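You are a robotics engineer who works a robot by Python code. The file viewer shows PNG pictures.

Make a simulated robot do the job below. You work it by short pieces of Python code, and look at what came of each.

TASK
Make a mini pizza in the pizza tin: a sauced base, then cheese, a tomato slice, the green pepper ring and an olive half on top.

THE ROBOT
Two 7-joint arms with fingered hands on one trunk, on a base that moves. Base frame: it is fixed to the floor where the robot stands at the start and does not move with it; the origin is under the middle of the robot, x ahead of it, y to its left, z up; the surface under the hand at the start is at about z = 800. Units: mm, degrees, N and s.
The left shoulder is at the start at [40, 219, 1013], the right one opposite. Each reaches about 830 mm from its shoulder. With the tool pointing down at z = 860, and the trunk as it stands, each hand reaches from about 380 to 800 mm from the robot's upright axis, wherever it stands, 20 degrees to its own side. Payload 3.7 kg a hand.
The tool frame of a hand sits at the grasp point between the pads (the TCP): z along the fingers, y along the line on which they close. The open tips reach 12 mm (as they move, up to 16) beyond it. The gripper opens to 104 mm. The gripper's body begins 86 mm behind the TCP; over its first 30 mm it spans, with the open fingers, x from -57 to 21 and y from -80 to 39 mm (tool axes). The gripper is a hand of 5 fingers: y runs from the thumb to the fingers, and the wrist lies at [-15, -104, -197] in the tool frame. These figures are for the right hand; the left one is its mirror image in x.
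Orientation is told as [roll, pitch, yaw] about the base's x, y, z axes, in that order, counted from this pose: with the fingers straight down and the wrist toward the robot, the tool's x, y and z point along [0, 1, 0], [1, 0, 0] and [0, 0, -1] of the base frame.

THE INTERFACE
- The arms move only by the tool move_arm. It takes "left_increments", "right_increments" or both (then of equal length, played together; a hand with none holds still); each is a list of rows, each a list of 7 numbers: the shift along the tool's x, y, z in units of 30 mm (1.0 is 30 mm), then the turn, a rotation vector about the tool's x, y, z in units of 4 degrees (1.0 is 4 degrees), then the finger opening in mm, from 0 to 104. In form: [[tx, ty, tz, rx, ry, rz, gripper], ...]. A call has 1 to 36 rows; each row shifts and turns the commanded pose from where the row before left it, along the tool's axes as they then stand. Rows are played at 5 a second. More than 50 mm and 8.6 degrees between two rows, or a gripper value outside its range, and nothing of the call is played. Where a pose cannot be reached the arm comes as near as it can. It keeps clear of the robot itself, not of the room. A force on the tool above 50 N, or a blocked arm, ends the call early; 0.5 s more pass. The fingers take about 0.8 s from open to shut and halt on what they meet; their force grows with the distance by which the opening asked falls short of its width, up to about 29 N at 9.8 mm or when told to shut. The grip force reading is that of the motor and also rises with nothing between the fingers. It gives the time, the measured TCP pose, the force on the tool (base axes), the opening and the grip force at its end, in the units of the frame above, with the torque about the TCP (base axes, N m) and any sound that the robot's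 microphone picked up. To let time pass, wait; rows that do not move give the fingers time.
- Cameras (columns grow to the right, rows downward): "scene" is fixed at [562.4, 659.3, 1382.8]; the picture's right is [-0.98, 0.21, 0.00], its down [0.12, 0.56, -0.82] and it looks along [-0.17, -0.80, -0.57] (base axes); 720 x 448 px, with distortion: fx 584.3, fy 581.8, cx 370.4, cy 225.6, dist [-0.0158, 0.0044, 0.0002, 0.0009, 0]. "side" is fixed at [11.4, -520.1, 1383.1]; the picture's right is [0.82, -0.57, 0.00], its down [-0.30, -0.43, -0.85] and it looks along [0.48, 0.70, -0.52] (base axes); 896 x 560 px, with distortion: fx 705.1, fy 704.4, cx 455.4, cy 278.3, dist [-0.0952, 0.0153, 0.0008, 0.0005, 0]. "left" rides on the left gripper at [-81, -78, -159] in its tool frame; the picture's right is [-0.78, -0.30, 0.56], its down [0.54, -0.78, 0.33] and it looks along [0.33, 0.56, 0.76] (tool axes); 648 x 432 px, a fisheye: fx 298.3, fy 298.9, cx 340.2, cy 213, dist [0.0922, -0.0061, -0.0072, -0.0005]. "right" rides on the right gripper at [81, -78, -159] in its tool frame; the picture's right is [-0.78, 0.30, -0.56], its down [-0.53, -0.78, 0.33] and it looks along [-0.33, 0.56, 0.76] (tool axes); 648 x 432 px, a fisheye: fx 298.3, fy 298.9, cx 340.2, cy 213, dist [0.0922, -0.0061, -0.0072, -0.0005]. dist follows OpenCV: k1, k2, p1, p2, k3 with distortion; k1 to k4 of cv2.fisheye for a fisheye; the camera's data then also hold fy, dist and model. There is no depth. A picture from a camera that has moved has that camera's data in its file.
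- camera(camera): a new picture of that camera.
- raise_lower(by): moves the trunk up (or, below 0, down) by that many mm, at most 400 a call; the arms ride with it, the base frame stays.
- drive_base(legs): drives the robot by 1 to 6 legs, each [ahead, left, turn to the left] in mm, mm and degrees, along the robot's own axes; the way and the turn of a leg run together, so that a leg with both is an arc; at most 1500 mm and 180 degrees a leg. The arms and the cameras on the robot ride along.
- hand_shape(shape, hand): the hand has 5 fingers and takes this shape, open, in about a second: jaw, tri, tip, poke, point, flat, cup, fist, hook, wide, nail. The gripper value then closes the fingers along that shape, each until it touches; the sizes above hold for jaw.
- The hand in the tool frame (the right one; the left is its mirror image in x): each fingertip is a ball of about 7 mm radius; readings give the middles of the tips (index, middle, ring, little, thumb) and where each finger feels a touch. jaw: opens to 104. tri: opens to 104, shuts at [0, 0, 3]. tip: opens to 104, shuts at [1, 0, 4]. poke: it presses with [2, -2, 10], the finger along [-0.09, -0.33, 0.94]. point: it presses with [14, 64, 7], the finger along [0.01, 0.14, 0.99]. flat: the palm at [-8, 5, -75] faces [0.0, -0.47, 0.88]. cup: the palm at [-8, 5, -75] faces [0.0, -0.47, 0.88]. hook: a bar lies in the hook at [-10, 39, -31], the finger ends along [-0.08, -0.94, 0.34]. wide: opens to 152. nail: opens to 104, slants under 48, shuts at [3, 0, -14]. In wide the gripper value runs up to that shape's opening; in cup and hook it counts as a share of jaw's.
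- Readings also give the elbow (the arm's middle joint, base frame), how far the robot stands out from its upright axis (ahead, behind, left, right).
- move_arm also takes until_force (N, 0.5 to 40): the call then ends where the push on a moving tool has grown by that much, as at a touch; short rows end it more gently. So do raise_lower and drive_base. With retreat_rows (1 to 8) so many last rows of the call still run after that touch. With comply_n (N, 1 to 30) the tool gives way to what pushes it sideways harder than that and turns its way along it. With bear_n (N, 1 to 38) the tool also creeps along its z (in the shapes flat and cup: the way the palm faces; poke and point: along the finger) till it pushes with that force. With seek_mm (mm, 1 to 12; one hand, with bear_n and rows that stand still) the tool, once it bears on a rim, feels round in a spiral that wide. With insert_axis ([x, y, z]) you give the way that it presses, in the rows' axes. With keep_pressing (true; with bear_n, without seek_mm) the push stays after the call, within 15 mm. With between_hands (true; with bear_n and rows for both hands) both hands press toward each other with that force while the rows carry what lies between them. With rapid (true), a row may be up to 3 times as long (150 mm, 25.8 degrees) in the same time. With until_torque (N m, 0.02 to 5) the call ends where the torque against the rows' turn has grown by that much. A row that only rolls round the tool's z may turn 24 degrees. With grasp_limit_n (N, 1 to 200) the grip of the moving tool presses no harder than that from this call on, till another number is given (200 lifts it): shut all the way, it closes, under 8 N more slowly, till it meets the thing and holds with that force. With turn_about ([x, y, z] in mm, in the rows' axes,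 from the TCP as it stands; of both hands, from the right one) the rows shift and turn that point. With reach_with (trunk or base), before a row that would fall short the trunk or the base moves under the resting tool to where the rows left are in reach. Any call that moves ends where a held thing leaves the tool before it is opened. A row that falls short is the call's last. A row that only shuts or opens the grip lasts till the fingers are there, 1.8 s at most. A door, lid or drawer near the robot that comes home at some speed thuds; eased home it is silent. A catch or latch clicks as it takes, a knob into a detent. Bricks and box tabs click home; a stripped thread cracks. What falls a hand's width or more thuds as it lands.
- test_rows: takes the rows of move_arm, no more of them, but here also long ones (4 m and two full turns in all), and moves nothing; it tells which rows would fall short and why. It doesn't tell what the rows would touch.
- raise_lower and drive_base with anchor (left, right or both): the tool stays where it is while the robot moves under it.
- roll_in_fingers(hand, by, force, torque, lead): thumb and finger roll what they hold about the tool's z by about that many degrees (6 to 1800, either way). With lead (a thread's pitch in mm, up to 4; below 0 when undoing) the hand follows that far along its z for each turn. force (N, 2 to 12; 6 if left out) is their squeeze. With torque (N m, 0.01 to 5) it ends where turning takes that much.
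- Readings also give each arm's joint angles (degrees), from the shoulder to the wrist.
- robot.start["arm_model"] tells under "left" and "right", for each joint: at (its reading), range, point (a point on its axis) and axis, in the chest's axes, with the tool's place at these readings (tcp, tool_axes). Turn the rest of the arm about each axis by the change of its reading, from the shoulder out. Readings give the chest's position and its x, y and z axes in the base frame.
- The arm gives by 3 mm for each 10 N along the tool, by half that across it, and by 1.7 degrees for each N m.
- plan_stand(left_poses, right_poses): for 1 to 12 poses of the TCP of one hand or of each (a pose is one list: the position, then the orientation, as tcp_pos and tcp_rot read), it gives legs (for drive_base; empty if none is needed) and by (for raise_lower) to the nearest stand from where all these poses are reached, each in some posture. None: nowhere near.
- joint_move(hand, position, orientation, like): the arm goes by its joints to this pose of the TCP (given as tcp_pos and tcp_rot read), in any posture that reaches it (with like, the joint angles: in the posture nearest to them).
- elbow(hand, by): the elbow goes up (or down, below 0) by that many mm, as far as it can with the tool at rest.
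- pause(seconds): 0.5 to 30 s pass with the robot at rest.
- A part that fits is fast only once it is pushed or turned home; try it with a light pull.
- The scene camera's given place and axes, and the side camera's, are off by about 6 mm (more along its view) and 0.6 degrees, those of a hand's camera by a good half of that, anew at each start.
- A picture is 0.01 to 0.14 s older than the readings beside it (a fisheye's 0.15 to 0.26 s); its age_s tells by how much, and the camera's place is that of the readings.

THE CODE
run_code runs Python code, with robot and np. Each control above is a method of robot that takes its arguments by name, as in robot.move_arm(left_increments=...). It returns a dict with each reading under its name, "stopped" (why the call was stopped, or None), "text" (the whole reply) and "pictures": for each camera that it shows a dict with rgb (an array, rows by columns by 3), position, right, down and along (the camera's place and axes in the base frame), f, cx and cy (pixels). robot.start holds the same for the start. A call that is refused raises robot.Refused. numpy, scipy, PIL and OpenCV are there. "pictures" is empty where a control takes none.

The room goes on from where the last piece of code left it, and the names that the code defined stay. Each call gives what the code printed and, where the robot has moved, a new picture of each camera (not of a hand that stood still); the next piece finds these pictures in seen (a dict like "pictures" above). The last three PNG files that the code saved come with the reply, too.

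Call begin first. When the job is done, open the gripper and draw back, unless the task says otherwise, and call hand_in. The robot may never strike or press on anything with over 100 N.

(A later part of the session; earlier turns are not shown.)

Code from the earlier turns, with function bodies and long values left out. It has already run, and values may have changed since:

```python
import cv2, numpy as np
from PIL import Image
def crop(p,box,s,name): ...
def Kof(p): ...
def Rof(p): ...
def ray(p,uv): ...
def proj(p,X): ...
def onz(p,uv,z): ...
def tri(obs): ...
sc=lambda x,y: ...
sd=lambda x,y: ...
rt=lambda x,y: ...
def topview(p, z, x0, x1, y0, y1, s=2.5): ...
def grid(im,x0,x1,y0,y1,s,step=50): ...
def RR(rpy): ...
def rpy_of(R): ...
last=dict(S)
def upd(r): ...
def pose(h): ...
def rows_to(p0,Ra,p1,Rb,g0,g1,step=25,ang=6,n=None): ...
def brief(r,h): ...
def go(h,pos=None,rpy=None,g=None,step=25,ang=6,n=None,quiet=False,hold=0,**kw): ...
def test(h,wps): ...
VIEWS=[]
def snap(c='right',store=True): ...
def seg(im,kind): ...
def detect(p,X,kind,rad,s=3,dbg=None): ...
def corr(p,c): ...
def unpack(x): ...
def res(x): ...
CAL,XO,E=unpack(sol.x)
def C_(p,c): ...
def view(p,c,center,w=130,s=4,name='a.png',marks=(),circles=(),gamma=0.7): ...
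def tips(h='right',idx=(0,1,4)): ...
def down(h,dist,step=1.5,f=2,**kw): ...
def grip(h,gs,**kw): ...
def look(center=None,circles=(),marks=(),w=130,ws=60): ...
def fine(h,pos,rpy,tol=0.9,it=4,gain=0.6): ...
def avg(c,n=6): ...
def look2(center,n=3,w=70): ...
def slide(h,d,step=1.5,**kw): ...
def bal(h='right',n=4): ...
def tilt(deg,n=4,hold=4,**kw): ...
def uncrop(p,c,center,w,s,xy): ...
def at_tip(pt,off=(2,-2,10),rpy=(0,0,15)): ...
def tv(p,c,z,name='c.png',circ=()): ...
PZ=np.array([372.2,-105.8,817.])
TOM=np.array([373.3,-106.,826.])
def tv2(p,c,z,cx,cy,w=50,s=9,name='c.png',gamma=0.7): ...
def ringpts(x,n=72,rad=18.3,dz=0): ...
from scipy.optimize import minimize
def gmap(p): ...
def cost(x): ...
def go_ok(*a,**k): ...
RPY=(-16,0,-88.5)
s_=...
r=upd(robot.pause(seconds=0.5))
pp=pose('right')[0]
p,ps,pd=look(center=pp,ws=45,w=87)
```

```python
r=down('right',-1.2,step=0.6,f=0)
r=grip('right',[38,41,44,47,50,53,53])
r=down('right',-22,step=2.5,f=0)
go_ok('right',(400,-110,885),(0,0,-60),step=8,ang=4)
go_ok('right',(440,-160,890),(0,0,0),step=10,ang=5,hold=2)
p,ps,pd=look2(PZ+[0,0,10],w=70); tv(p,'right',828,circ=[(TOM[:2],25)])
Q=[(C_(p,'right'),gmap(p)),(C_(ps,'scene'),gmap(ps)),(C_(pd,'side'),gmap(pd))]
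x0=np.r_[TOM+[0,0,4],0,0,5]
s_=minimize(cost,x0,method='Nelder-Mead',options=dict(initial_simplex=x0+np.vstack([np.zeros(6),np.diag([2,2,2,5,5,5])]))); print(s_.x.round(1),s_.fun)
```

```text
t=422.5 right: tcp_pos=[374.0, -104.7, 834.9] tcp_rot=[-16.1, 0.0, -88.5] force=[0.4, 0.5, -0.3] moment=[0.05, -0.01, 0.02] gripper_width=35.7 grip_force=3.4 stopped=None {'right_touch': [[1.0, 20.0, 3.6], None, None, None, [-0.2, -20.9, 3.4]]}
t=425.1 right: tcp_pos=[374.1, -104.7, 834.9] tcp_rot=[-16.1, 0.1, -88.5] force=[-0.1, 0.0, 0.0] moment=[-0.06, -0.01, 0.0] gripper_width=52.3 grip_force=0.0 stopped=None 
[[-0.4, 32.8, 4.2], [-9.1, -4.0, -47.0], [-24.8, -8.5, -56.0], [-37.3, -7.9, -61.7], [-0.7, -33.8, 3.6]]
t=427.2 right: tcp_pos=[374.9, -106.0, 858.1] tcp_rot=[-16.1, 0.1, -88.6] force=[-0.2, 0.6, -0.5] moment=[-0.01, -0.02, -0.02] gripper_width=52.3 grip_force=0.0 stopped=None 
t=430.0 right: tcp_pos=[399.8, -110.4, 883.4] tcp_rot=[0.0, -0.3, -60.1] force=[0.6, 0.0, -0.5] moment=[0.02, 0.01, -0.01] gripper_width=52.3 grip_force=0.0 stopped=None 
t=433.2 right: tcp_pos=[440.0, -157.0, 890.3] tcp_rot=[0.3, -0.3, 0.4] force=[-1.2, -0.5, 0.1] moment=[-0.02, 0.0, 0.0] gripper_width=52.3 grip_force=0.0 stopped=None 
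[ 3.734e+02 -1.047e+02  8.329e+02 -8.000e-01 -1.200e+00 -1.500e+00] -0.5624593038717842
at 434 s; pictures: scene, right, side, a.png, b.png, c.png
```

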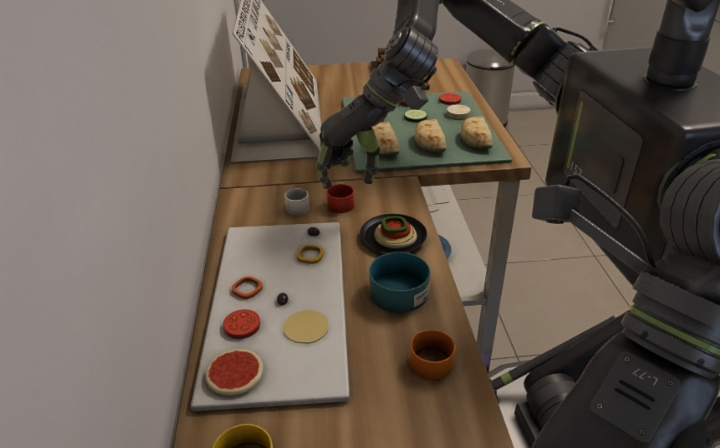

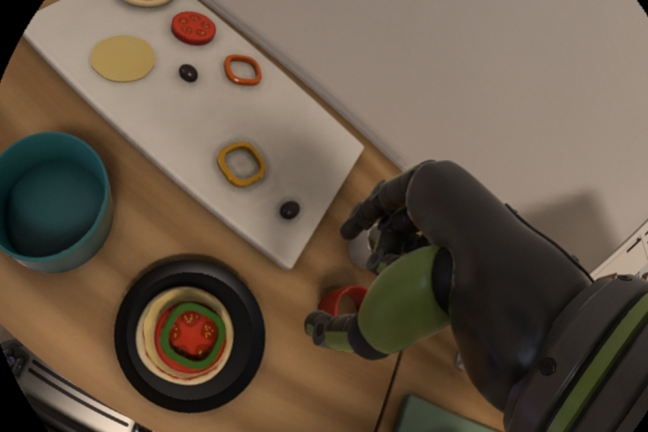

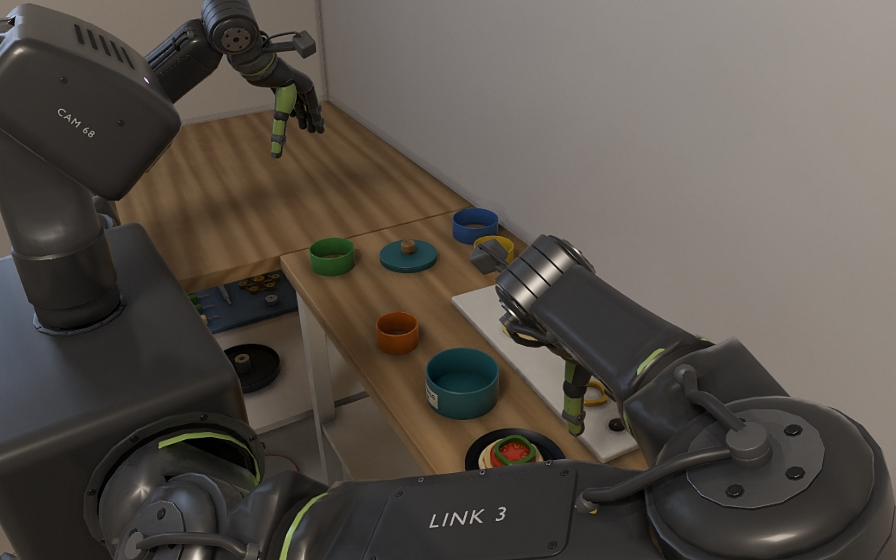

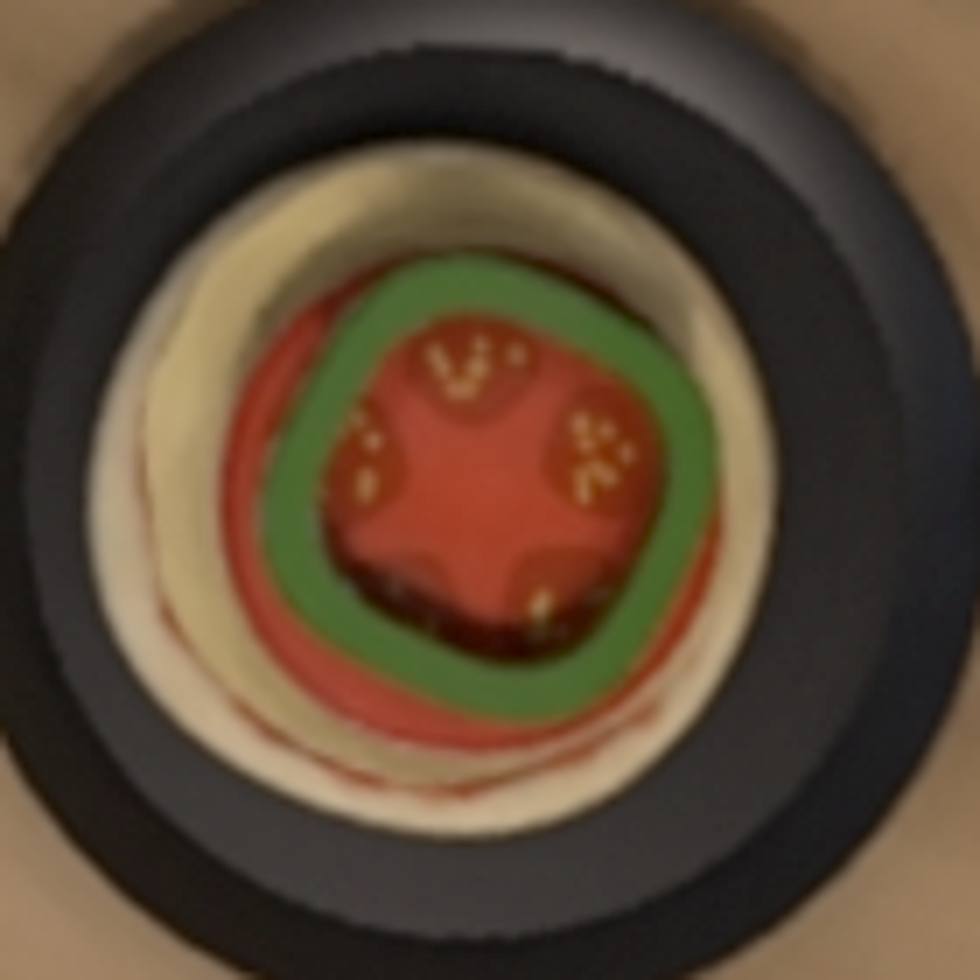

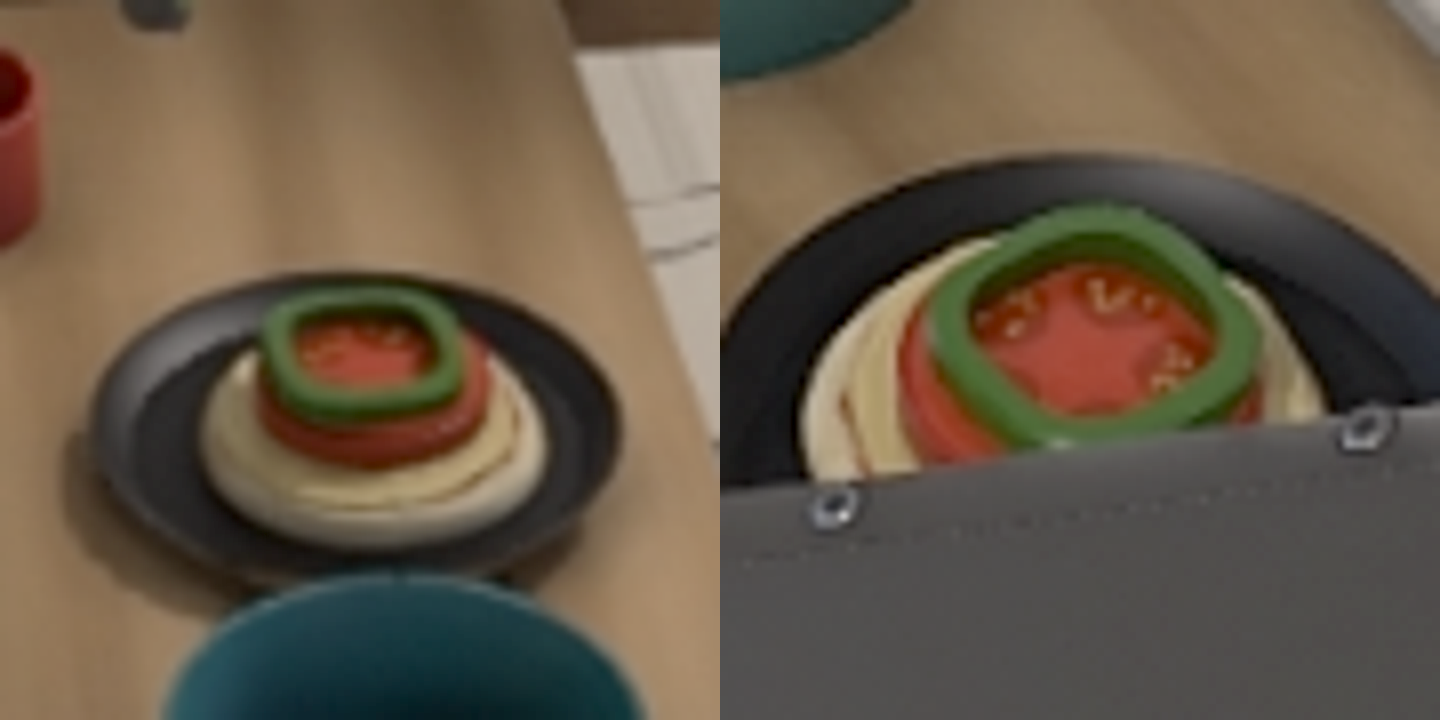

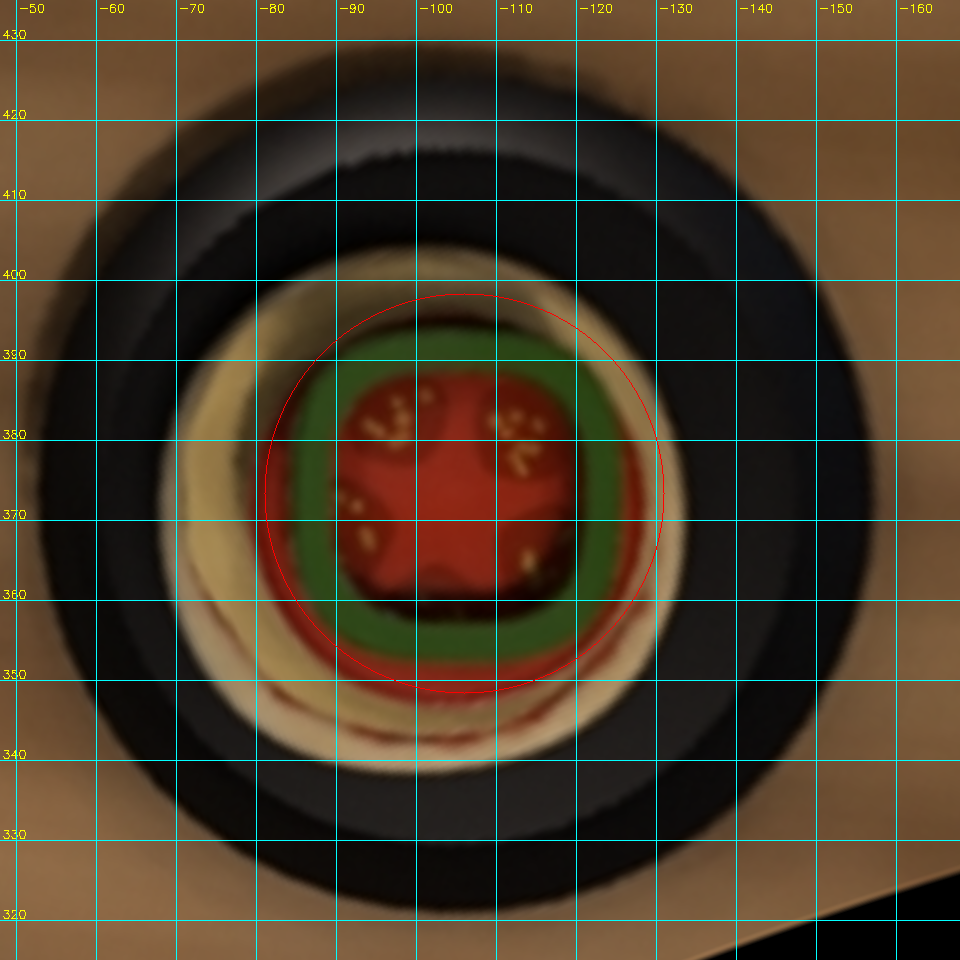

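```python
RING=np.array([373.3,-104.5,829.5])
go_ok('right',(520,-70,890),(0,0,-10),step=15)
r=upd(robot.hand_shape(shape='nail',hand='right')); r=grip('right',[60,28,28,28])
go_ok('right',(580,-15,850),(0,0,-15),step=12,hold=2)
robot.pause(seconds=0.5); p=avg('right',4); ps=avg('scene',4)
def olive_fit(p,X,z=816):
    w=20;s=10; im=topview(C_(p,'right'),z,X[0]-w,X[0]+w,X[1]-w,X[1]+w,s)
    m=seg(im,'blk').astype(np.uint8); cs,_=cv2.findContours(m,cv2.RETR_EXTERNAL,cv2.CHAIN_APPROX_NONE); c=max(cs,key=cv2.contourArea)
    (cx,cy),(a,b),th=cv2.fitEllipse(cv2.convexHull(c)); c=c.reshape(-1,2); pts=np.c_[X[0]+w-c[:,1]/s,X[1]+w-c[:,0]/s]
    ws={k:np.ptp(pts@[np.cos(np.radians(k)),np.sin(np.radians(k))]) for k in range(-90,90,3)}
    kmin=min(ws,key=ws.get); print('centre',round(X[0]+w-cy/s,1),round(X[1]+w-cx/s,1),'axes',round(a/s,1),round(b/s,1),'narrow yaw',kmin,round(ws[kmin],1),'ell',round(th,1))
    return (255*(im/255.)**0.55).astype(np.uint8)
a=olive_fit(p,XO['olive1']); b=olive_fit(VIEWS[5],XO['olive1'])
c=view(ps,'scene',XO['olive1'],w=10,s=20,name=None,gamma=0.55); d=view(p,'right',XO['olive1'],w=20,s=10,name=None,gamma=0.55)
Image.fromarray(np.vstack([np.hstack([a,b]),np.hstack([c,d])])).save('a.png'); print(p['position'])
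```

```text
t=436.4 right: tcp_pos=[518.5, -71.2, 890.3] tcp_rot=[-0.2, 0.1, -10.2] force=[-0.9, 0.4, 0.7] moment=[0.02, 0.01, 0.0] gripper_width=52.3 grip_force=0.0 stopped=None 
t=440.4 right: tcp_pos=[518.7, -71.2, 890.7] tcp_rot=[-0.2, 0.1, -10.2] force=[0.4, -1.0, 0.5] moment=[-0.02, 0.04, 0.0] gripper_width=27.8 grip_force=0.1 stopped=None 
[[2.2, 21.5, -13.8], [-9.1, -4.0, -47.0], [-25.2, -7.0, -55.3], [-37.3, -7.9, -61.7], [2.0, -21.7, -15.6]]
t=442.7 right: tcp_pos=[579.1, -15.4, 849.2] tcp_rot=[-0.2, 0.2, -14.9] force=[-1.0, 0.2, -0.3] moment=[0.01, 0.0, -0.03] gripper_width=27.8 grip_force=0.1 stopped=None 
centre 570.8 22.5 axes 21.6 24.3 narrow yaw 3 20.4 ell 97.6
centre 570.8 24.9 axes 17.6 24.2 narrow yaw -9 16.9 ell 105.4
[ 525.1   80.9 1007.2]
at 443 s; pictures: scene, right, side, a.png
```

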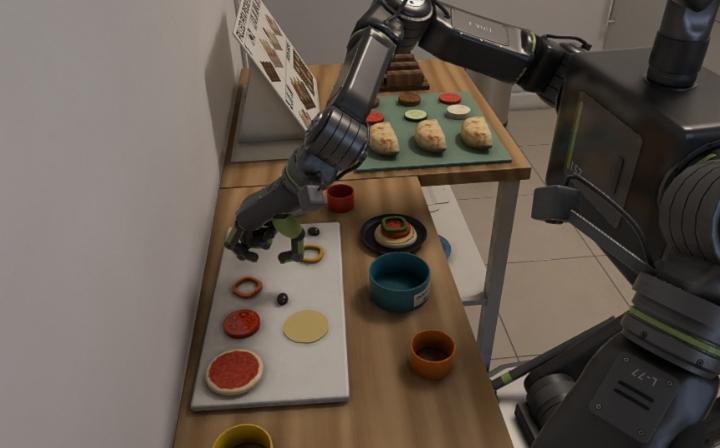

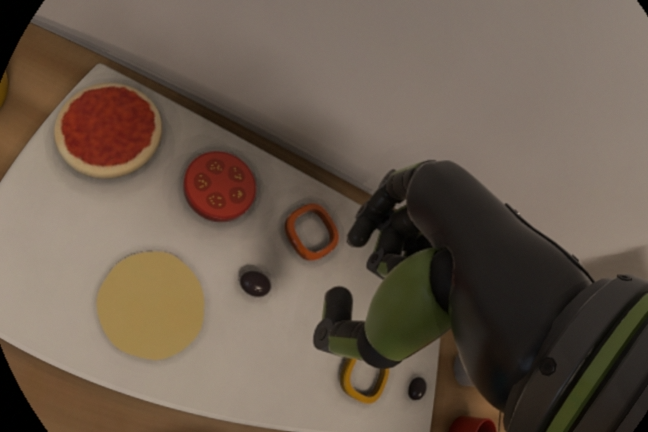

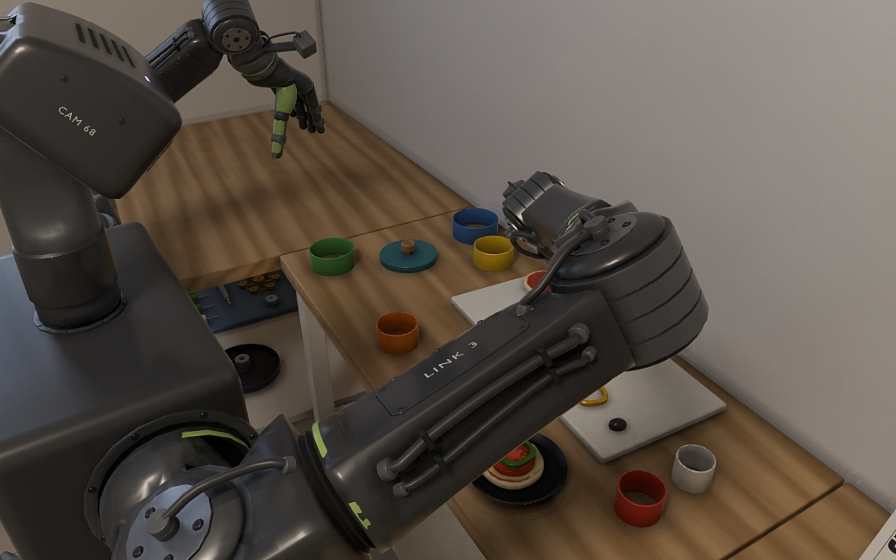

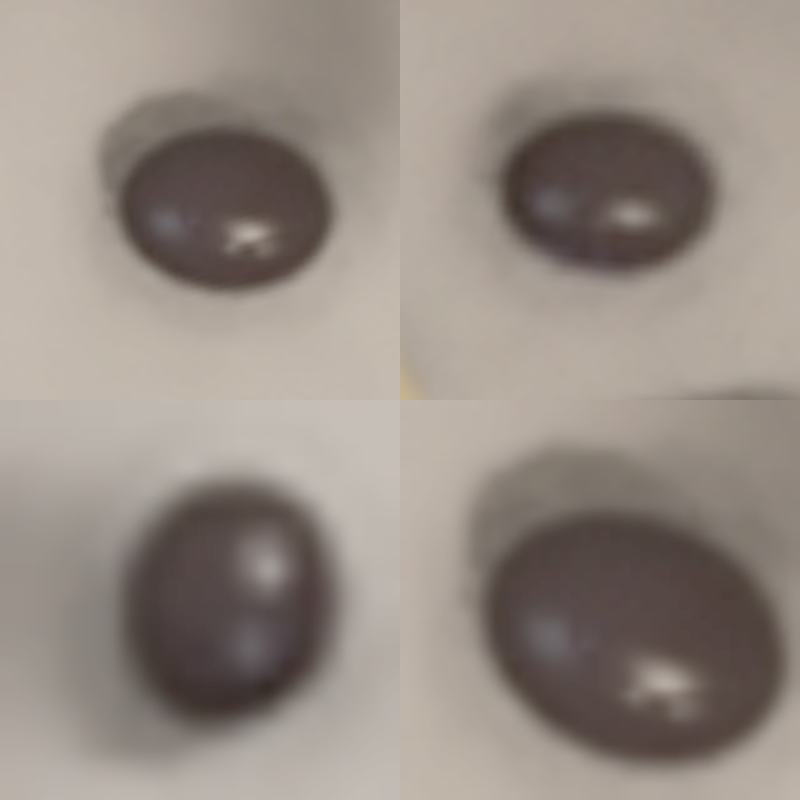

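```python
OL=np.array([569.3,24.0,817.])
YO=-4
def tcp_for(pt,rpy,off=(2.3,0,-14.6)): return np.array(pt,float)-RR(rpy)@np.array(off,float)
go_ok('right',tcp_for((*OL[:2],850),(0,0,YO)),(0,0,YO),step=8,hold=1)
go_ok('right',tcp_for((*OL[:2],835),(0,0,YO)),(0,0,YO),step=4,hold=1)
fine('right',tcp_for((*OL[:2],833),(0,0,YO)),(0,0,YO),tol=0.7)
print(np.round(tips(idx=(0,4)),1))
p,ps,pd=look(center=OL,marks=tips(idx=(0,4))+[OL],ws=45,w=87)
```

```text
t=445.0 right: tcp_pos=[572.2, 22.6, 836.2] tcp_rot=[0.2, 0.1, -4.3] force=[0.8, -0.5, -0.2] moment=[0.04, 0.0, 0.03] gripper_width=27.8 grip_force=0.0 stopped=None 
t=446.2 right: tcp_pos=[567.9, 21.5, 818.7] tcp_rot=[0.0, -0.5, -3.8] force=[0.3, 0.8, -0.1] moment=[-0.02, 0.04, 0.01] gripper_width=27.8 grip_force=0.0 stopped=None 
fine [568.5, 20.4, 818.7] [0.0, -0.2, -4.2]
[[590.1  21.  832.6]
 [547.   24.  834.2]]
at 450 s; pictures: scene, right, side, a.png, b.png
```

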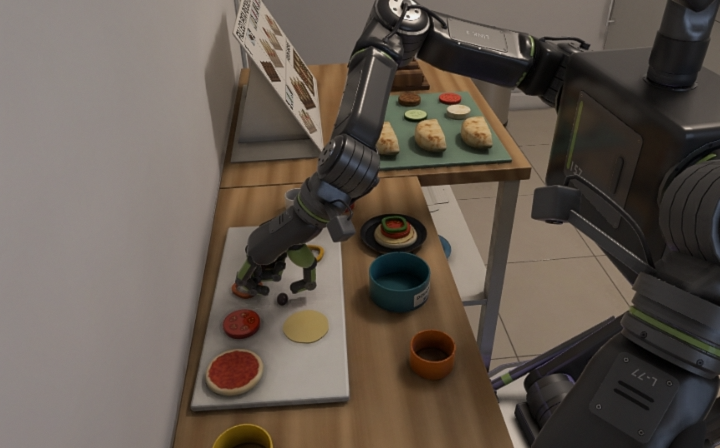

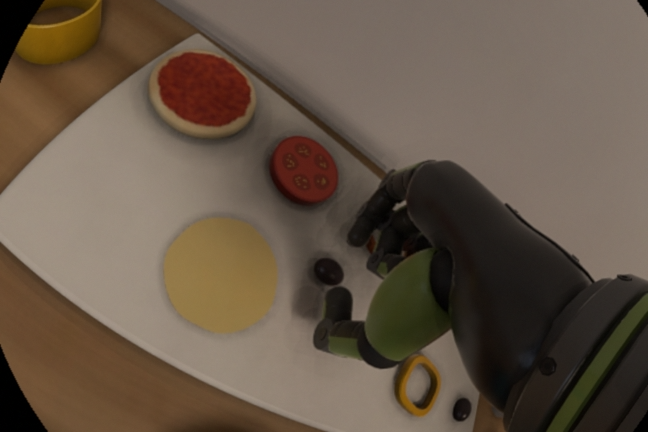

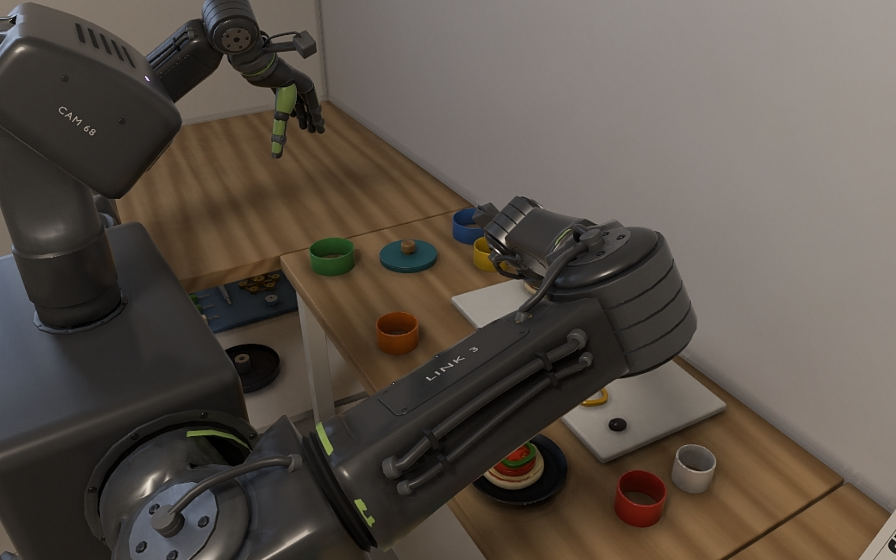

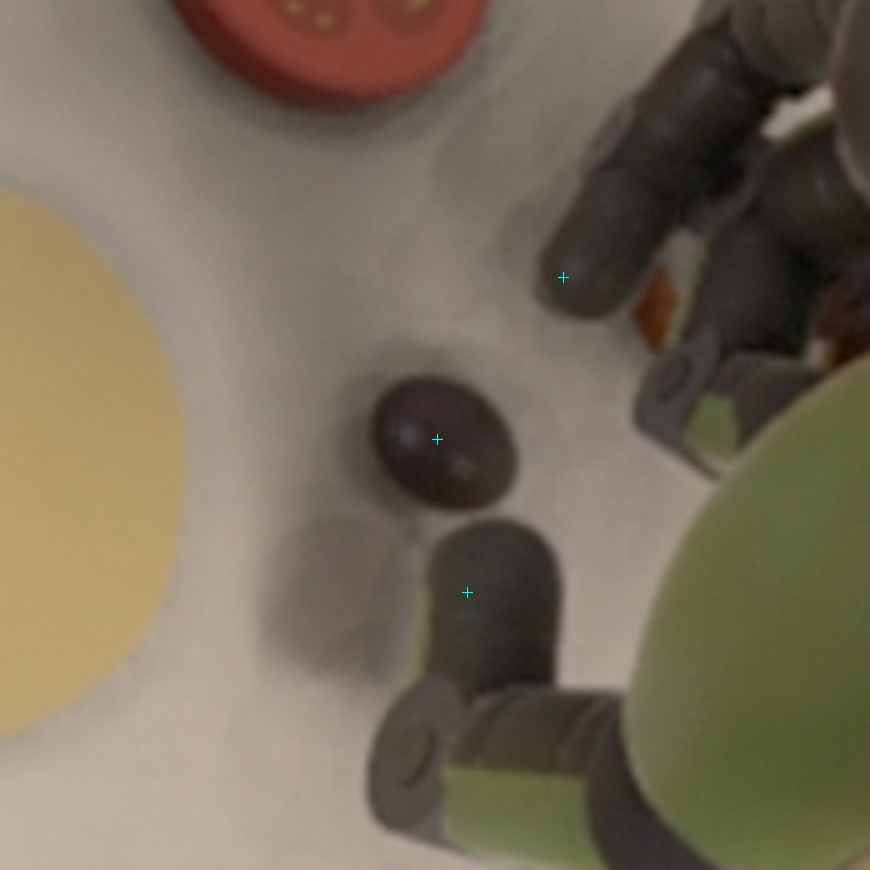

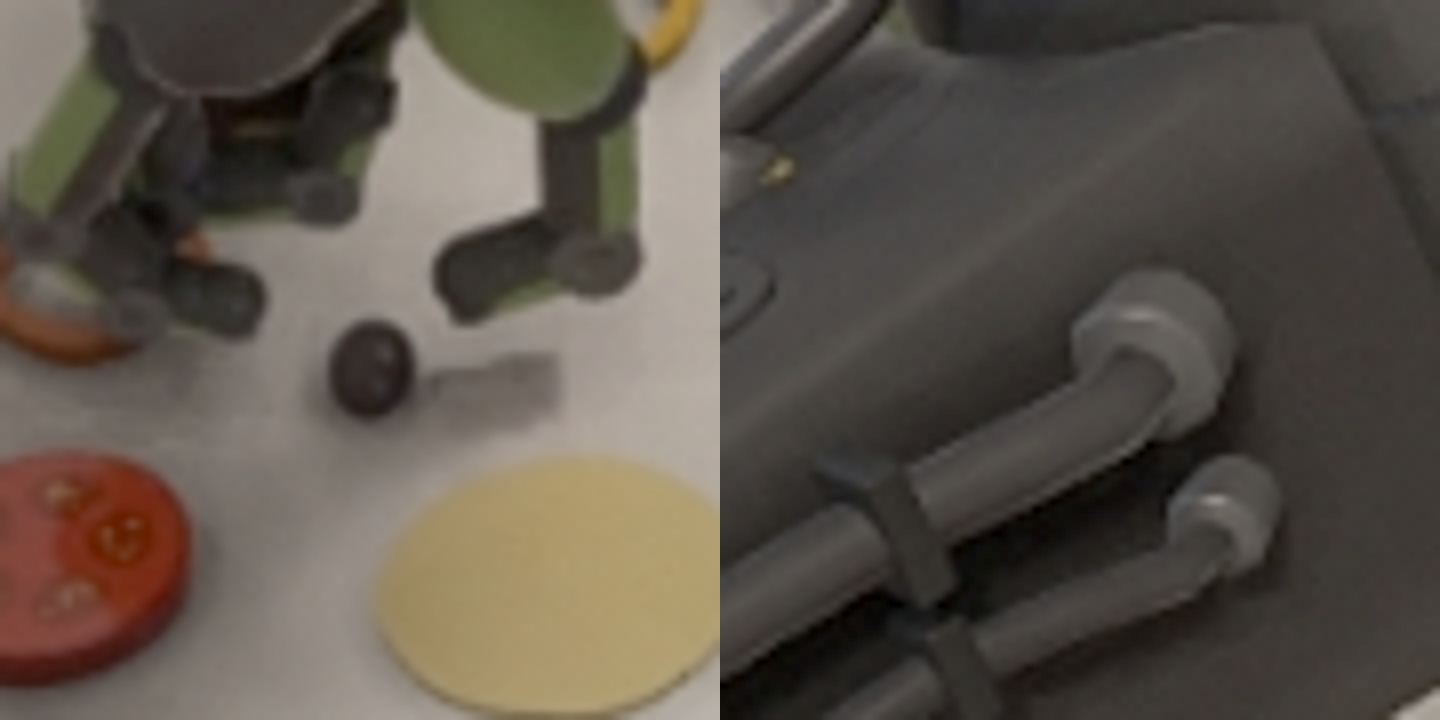

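```python
r=robot.pause(seconds=0.5); upd(r)
print(r['text'][:2500])
print(OL,RING,YO,tips())
```

```text
time: 450.0
left_tcp_pos: [398.7, 481.4, 997.6]
left_tcp_rot: [-0.1, 0.2, 34.7]
left_force: [0.3, 0.2, 0.3]
left_mean force: [-0.3, -0.43, -0.18]
left_moment: [0.0, -0.02, -0.03]
left_gripper_width: 103.5
left_grip_force: 0.1
left_shape: jaw
left_fingertips: [[-5.7, 57.5, 2.8], [11.7, 58.8, 4.2], [28.2, 59.8, -0.8], [43.5, 58.2, -19.2], [-0.4, -58.6, 2.5]]
left_joint angles: [99.9, 84.7, -63.3, 109.3, 71.1, -103.1, 50.1]
left_elbow: [85.8, 533.2, 1027.6]
right_tcp_pos: [568.7, 20.3, 818.8]
right_tcp_rot: [0.0, -0.2, -4.2]
right_force: [0.1, -0.2, -0.6]
right_mean force: [-0.14, -0.06, -0.35]
right_moment: [0.0, 0.01, 0.0]
right_gripper_width: 27.8
right_grip_force: 0.2
right_shape: nail
right_fingertips: [[2.2, 21.5, -13.8], [-9.1, -4.0, -47.0], [-25.2, -7.0, -55.3], [-37.3, -7.9, -61.7], [2.0, -21.7, -15.6]]
right_joint angles: [108.7, 7.4, -115.2, 83.8, -107.7, 64.3, -91.5]
right_elbow: [342.1, -241.7, 1104.3]
trunk travel left (down, up): [-250.0, 222.0]
robot x, y, heading: [-1.0, 1.5, -0.4]
stands out: [633.0, 419.0, 599.0, 310.0]
chest position: [1.8, 1.9, 1011.4]
chest axes: [[1.0, 0.0, -0.0012], [0.0, 1.0, -0.0021], [0.0012, 0.0021, 1.0]]
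[569.3  24.  817. ] [ 373.3 -104.5  829.5] -4 [array([590.25521304,  20.92300816, 832.67496493]), array([563.88067877,  11.52940476, 865.78575105]), array([547.15057616,  23.88787627, 834.32415782])]
at 450 s; pictures: scene, side
```

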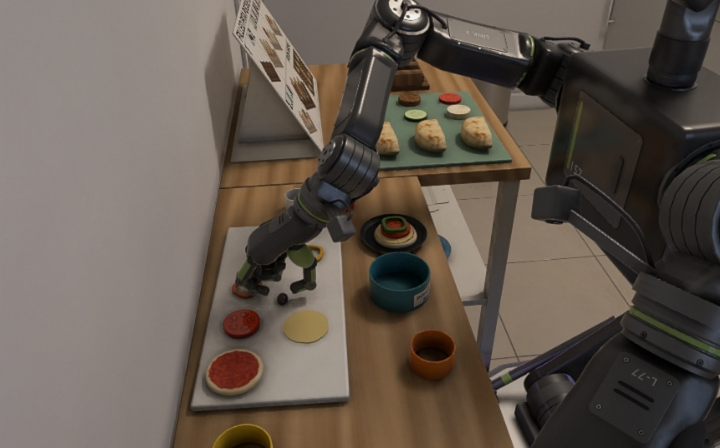

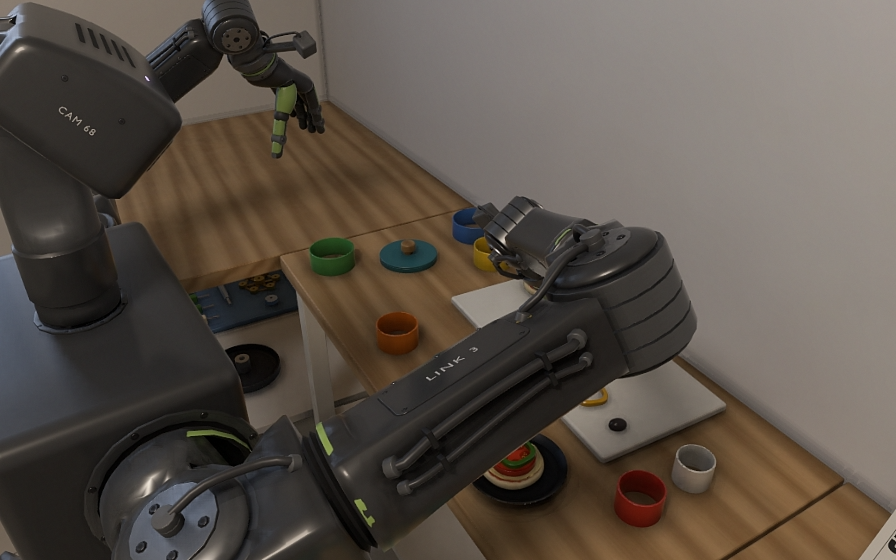

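```python
r=down('right',7,1.5,2.0)
print(last['right_tcp_pos'],last['right_force'],r['stopped'],last.get('right_touch'))
r=down('right',8,1.0,2.0)
print(last['right_tcp_pos'],last['right_force'],r['stopped'],last.get('right_touch'))
print(tips(idx=(0,4)))
out=look2(OL,w=50)
```

```text
t=451.4 right: tcp_pos=[569.5, 20.8, 809.6] tcp_rot=[0.0, -0.1, -4.2] force=[-0.5, 0.2, 0.0] moment=[0.01, -0.02, -0.01] gripper_width=27.8 grip_force=0.0 stopped=None 
[569.5, 20.8, 809.6] [-0.5, 0.2, 0.0] None [[1.0, 20.0, 3.6], None, None, None, [-0.2, -20.9, 3.4]]
t=453.8 right: tcp_pos=[569.2, 20.5, 805.4] tcp_rot=[0.0, -0.2, -4.2] force=[0.0, -1.1, 2.1] moment=[0.03, -0.03, 0.01] gripper_width=27.8 grip_force=0.1 stopped=stopped in row 8 (right hand): the force on the tool changed by as much as was asked; the commanded pose now lies on the row's line, as far along as the tool got {'right_touch': [[5.7, 16.9, -6.9], None, None, None, None]}
[569.2, 20.5, 805.4] [0.0, -1.1, 2.1] stopped in row 8 (right hand): the force on the tool changed by as much as was asked; the commanded pose now lies on the row's line, as far along as the tool got [[5.7, 16.9, -6.9], None, None, None, None]
[array([590.75521304,  21.12300816, 819.27496493]), array([547.65057616,  24.08787627, 820.92415782])]
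at 454 s; pictures: scene, right, side, a.png, b.png
```

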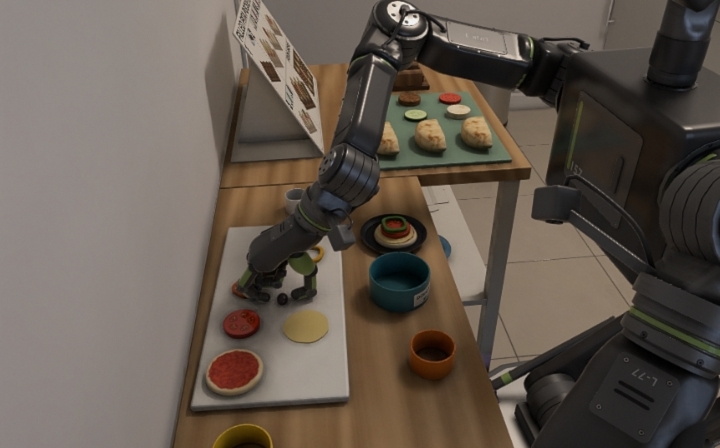

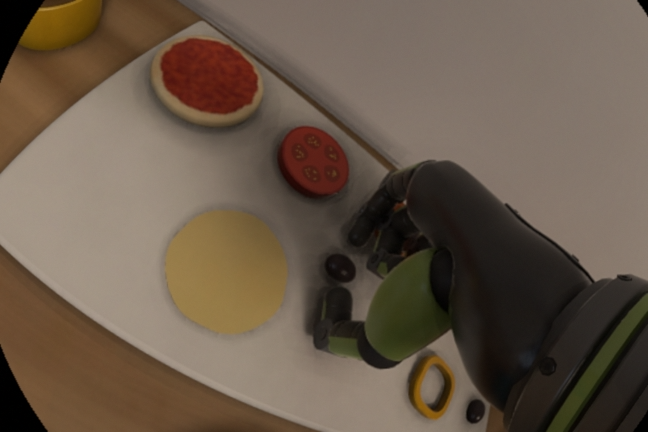

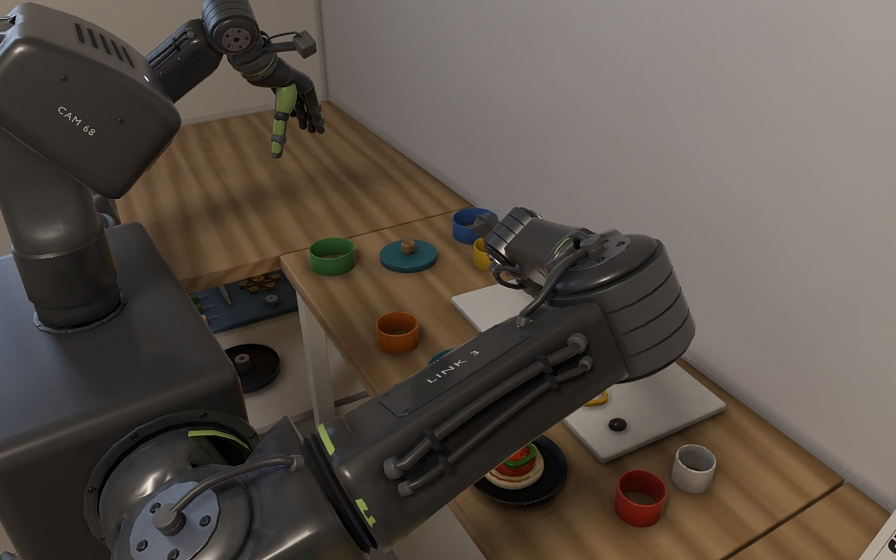

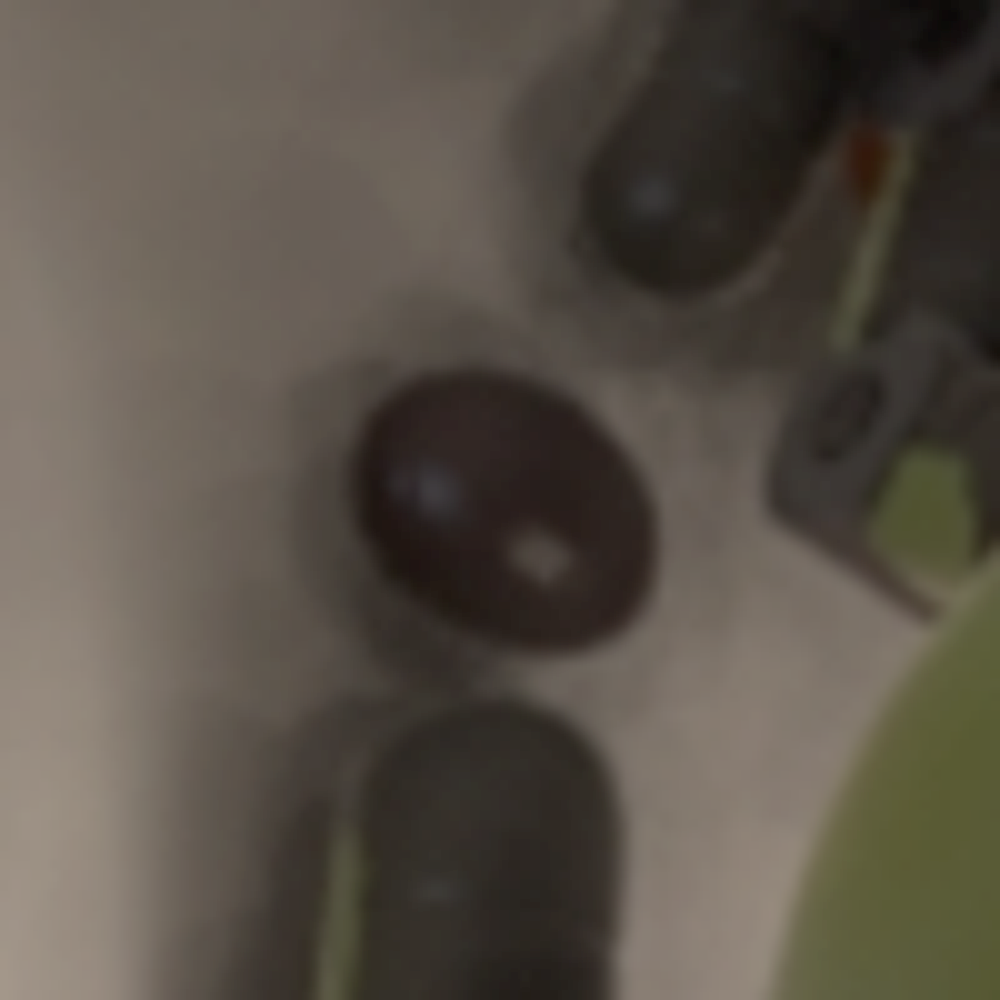

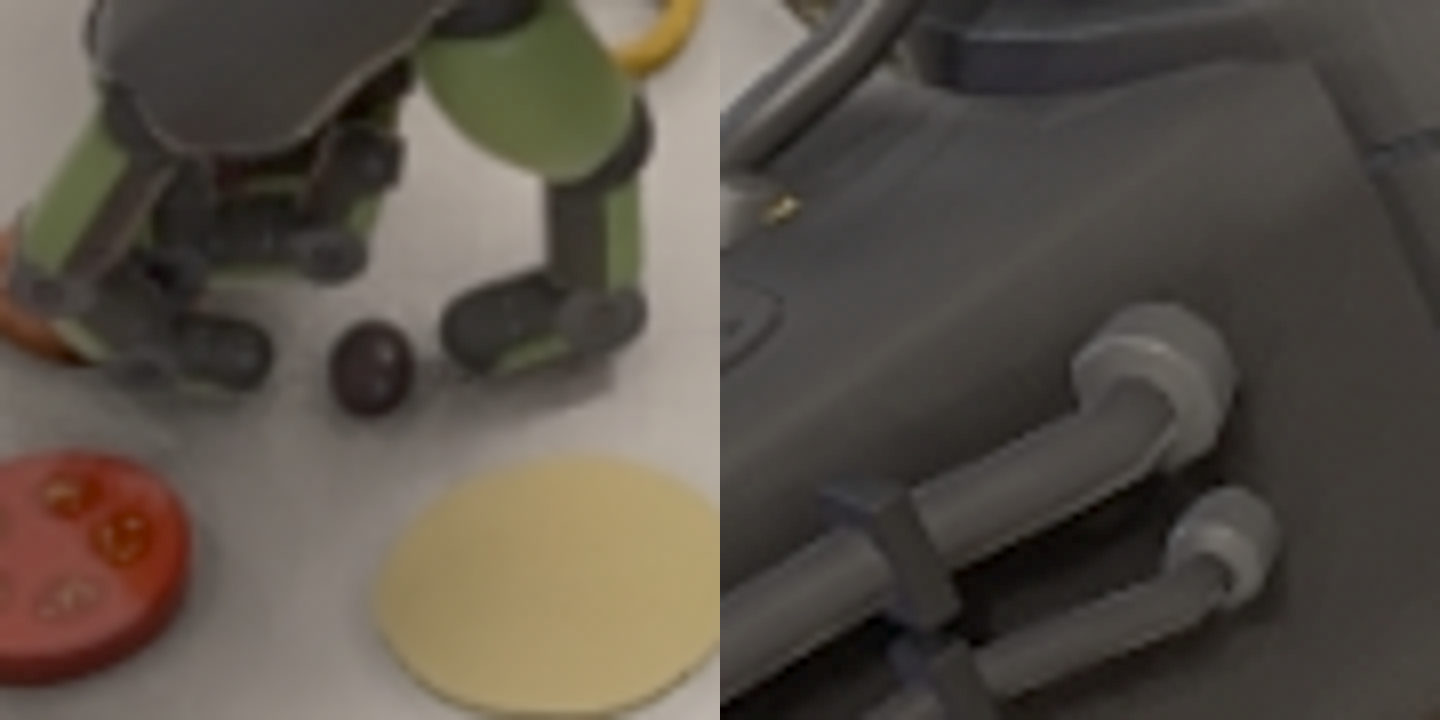

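```python
p,ps,pd=out
T=tips(idx=(0,4)); print(T)
mid=(T[0]+T[1])/2
import cv2
def circ3(c,r,n=40):
    return [np.array([c[0]+r*np.cos(a),c[1]+r*np.sin(a),c[2]]) for a in np.linspace(0,2*np.pi,n)]
view(p,'right',OL,w=50,name='a.png',marks=[T[0],T[1],np.array([mid[0],mid[1],813]),np.array([mid[0],mid[1],818]),np.array([mid[0],mid[1],823])])
view(ps,'scene',OL,w=40,s=10,name='b.png',marks=[T[0],T[1],np.array([mid[0],mid[1],813]),np.array([mid[0],mid[1],818]),np.array([mid[0],mid[1],823])])
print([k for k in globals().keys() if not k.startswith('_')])
```

```text
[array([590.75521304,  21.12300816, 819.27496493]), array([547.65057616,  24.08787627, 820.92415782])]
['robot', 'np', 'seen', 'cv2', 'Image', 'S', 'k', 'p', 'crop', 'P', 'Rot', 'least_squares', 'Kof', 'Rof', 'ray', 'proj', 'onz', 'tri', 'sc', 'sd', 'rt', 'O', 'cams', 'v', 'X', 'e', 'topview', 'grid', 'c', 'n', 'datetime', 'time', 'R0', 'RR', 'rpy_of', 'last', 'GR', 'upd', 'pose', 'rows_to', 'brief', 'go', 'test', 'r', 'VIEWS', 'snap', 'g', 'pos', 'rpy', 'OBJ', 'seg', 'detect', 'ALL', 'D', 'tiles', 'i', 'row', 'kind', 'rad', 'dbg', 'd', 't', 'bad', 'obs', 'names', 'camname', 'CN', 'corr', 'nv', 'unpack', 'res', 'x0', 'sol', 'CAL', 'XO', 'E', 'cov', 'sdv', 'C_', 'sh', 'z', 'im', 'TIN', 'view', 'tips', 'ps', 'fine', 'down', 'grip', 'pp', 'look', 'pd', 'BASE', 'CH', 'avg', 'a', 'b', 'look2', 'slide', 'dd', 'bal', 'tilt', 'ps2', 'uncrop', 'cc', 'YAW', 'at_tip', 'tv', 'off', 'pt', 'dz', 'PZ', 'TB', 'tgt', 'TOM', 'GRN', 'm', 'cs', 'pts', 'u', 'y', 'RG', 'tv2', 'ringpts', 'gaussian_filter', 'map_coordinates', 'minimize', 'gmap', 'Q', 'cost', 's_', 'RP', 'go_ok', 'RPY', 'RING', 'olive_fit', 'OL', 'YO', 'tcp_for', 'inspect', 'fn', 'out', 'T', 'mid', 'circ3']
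at 454 s; pictures: a.png, b.png
```

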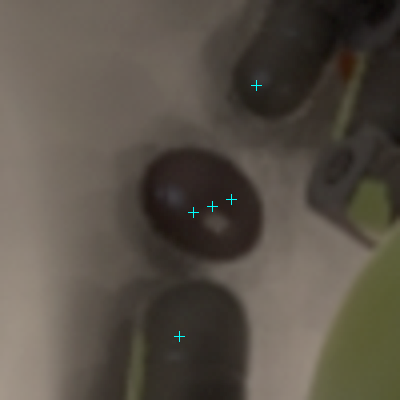

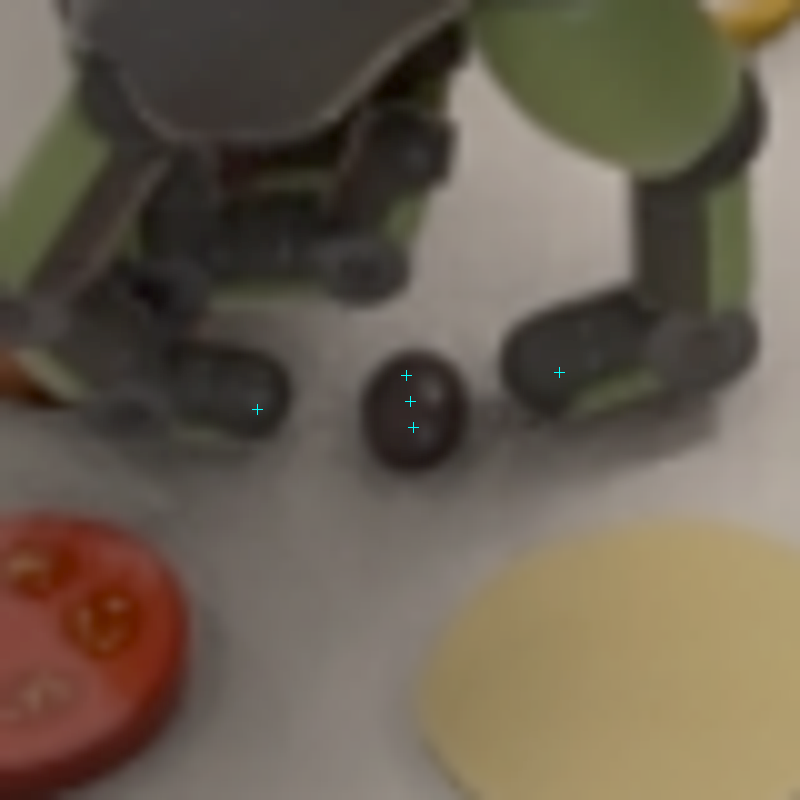

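```python
p0=np.array(last['right_tcp_pos'])
slide('right',(0,0,3),1.5)
print(last['right_tcp_pos'])
slide('right',(-1.8,2.6,0),1.0)
print(last['right_tcp_pos'])
r=down('right',7,1.0,2.0)
print(np.array(last['right_tcp_pos'])-p0)
out=look2(OL,w=40)
```

```text
t=455.1 right: tcp_pos=[568.0, 20.9, 806.5] tcp_rot=[0.0, -0.1, -4.2] force=[-0.2, -0.8, 0.0] moment=[0.0, -0.02, 0.02] gripper_width=27.8 grip_force=0.1 stopped=None 
[568.0, 20.9, 806.5]
t=456.2 right: tcp_pos=[567.6, 23.2, 807.3] tcp_rot=[0.0, -0.2, -4.2] force=[0.5, -0.1, -1.0] moment=[0.0, 0.01, -0.02] gripper_width=27.2 grip_force=0.1 stopped=None 
[567.6, 23.2, 807.3]
t=457.6 right: tcp_pos=[566.5, 23.9, 805.0] tcp_rot=[0.0, -0.1, -4.2] force=[-1.6, -1.0, 1.7] moment=[-0.03, -0.03, 0.01] gripper_width=28.5 grip_force=0.1 stopped=stopped in row 5 (right hand): the force on the tool changed by as much as was asked; the commanded pose now lies on the row's line, as far along as the tool got {'right_touch': [[6.6, 18.0, -7.2], None, None, None, None]}
[-2.7  3.4 -0.4]
at 458 s; pictures: scene, side, a.png, b.png
```

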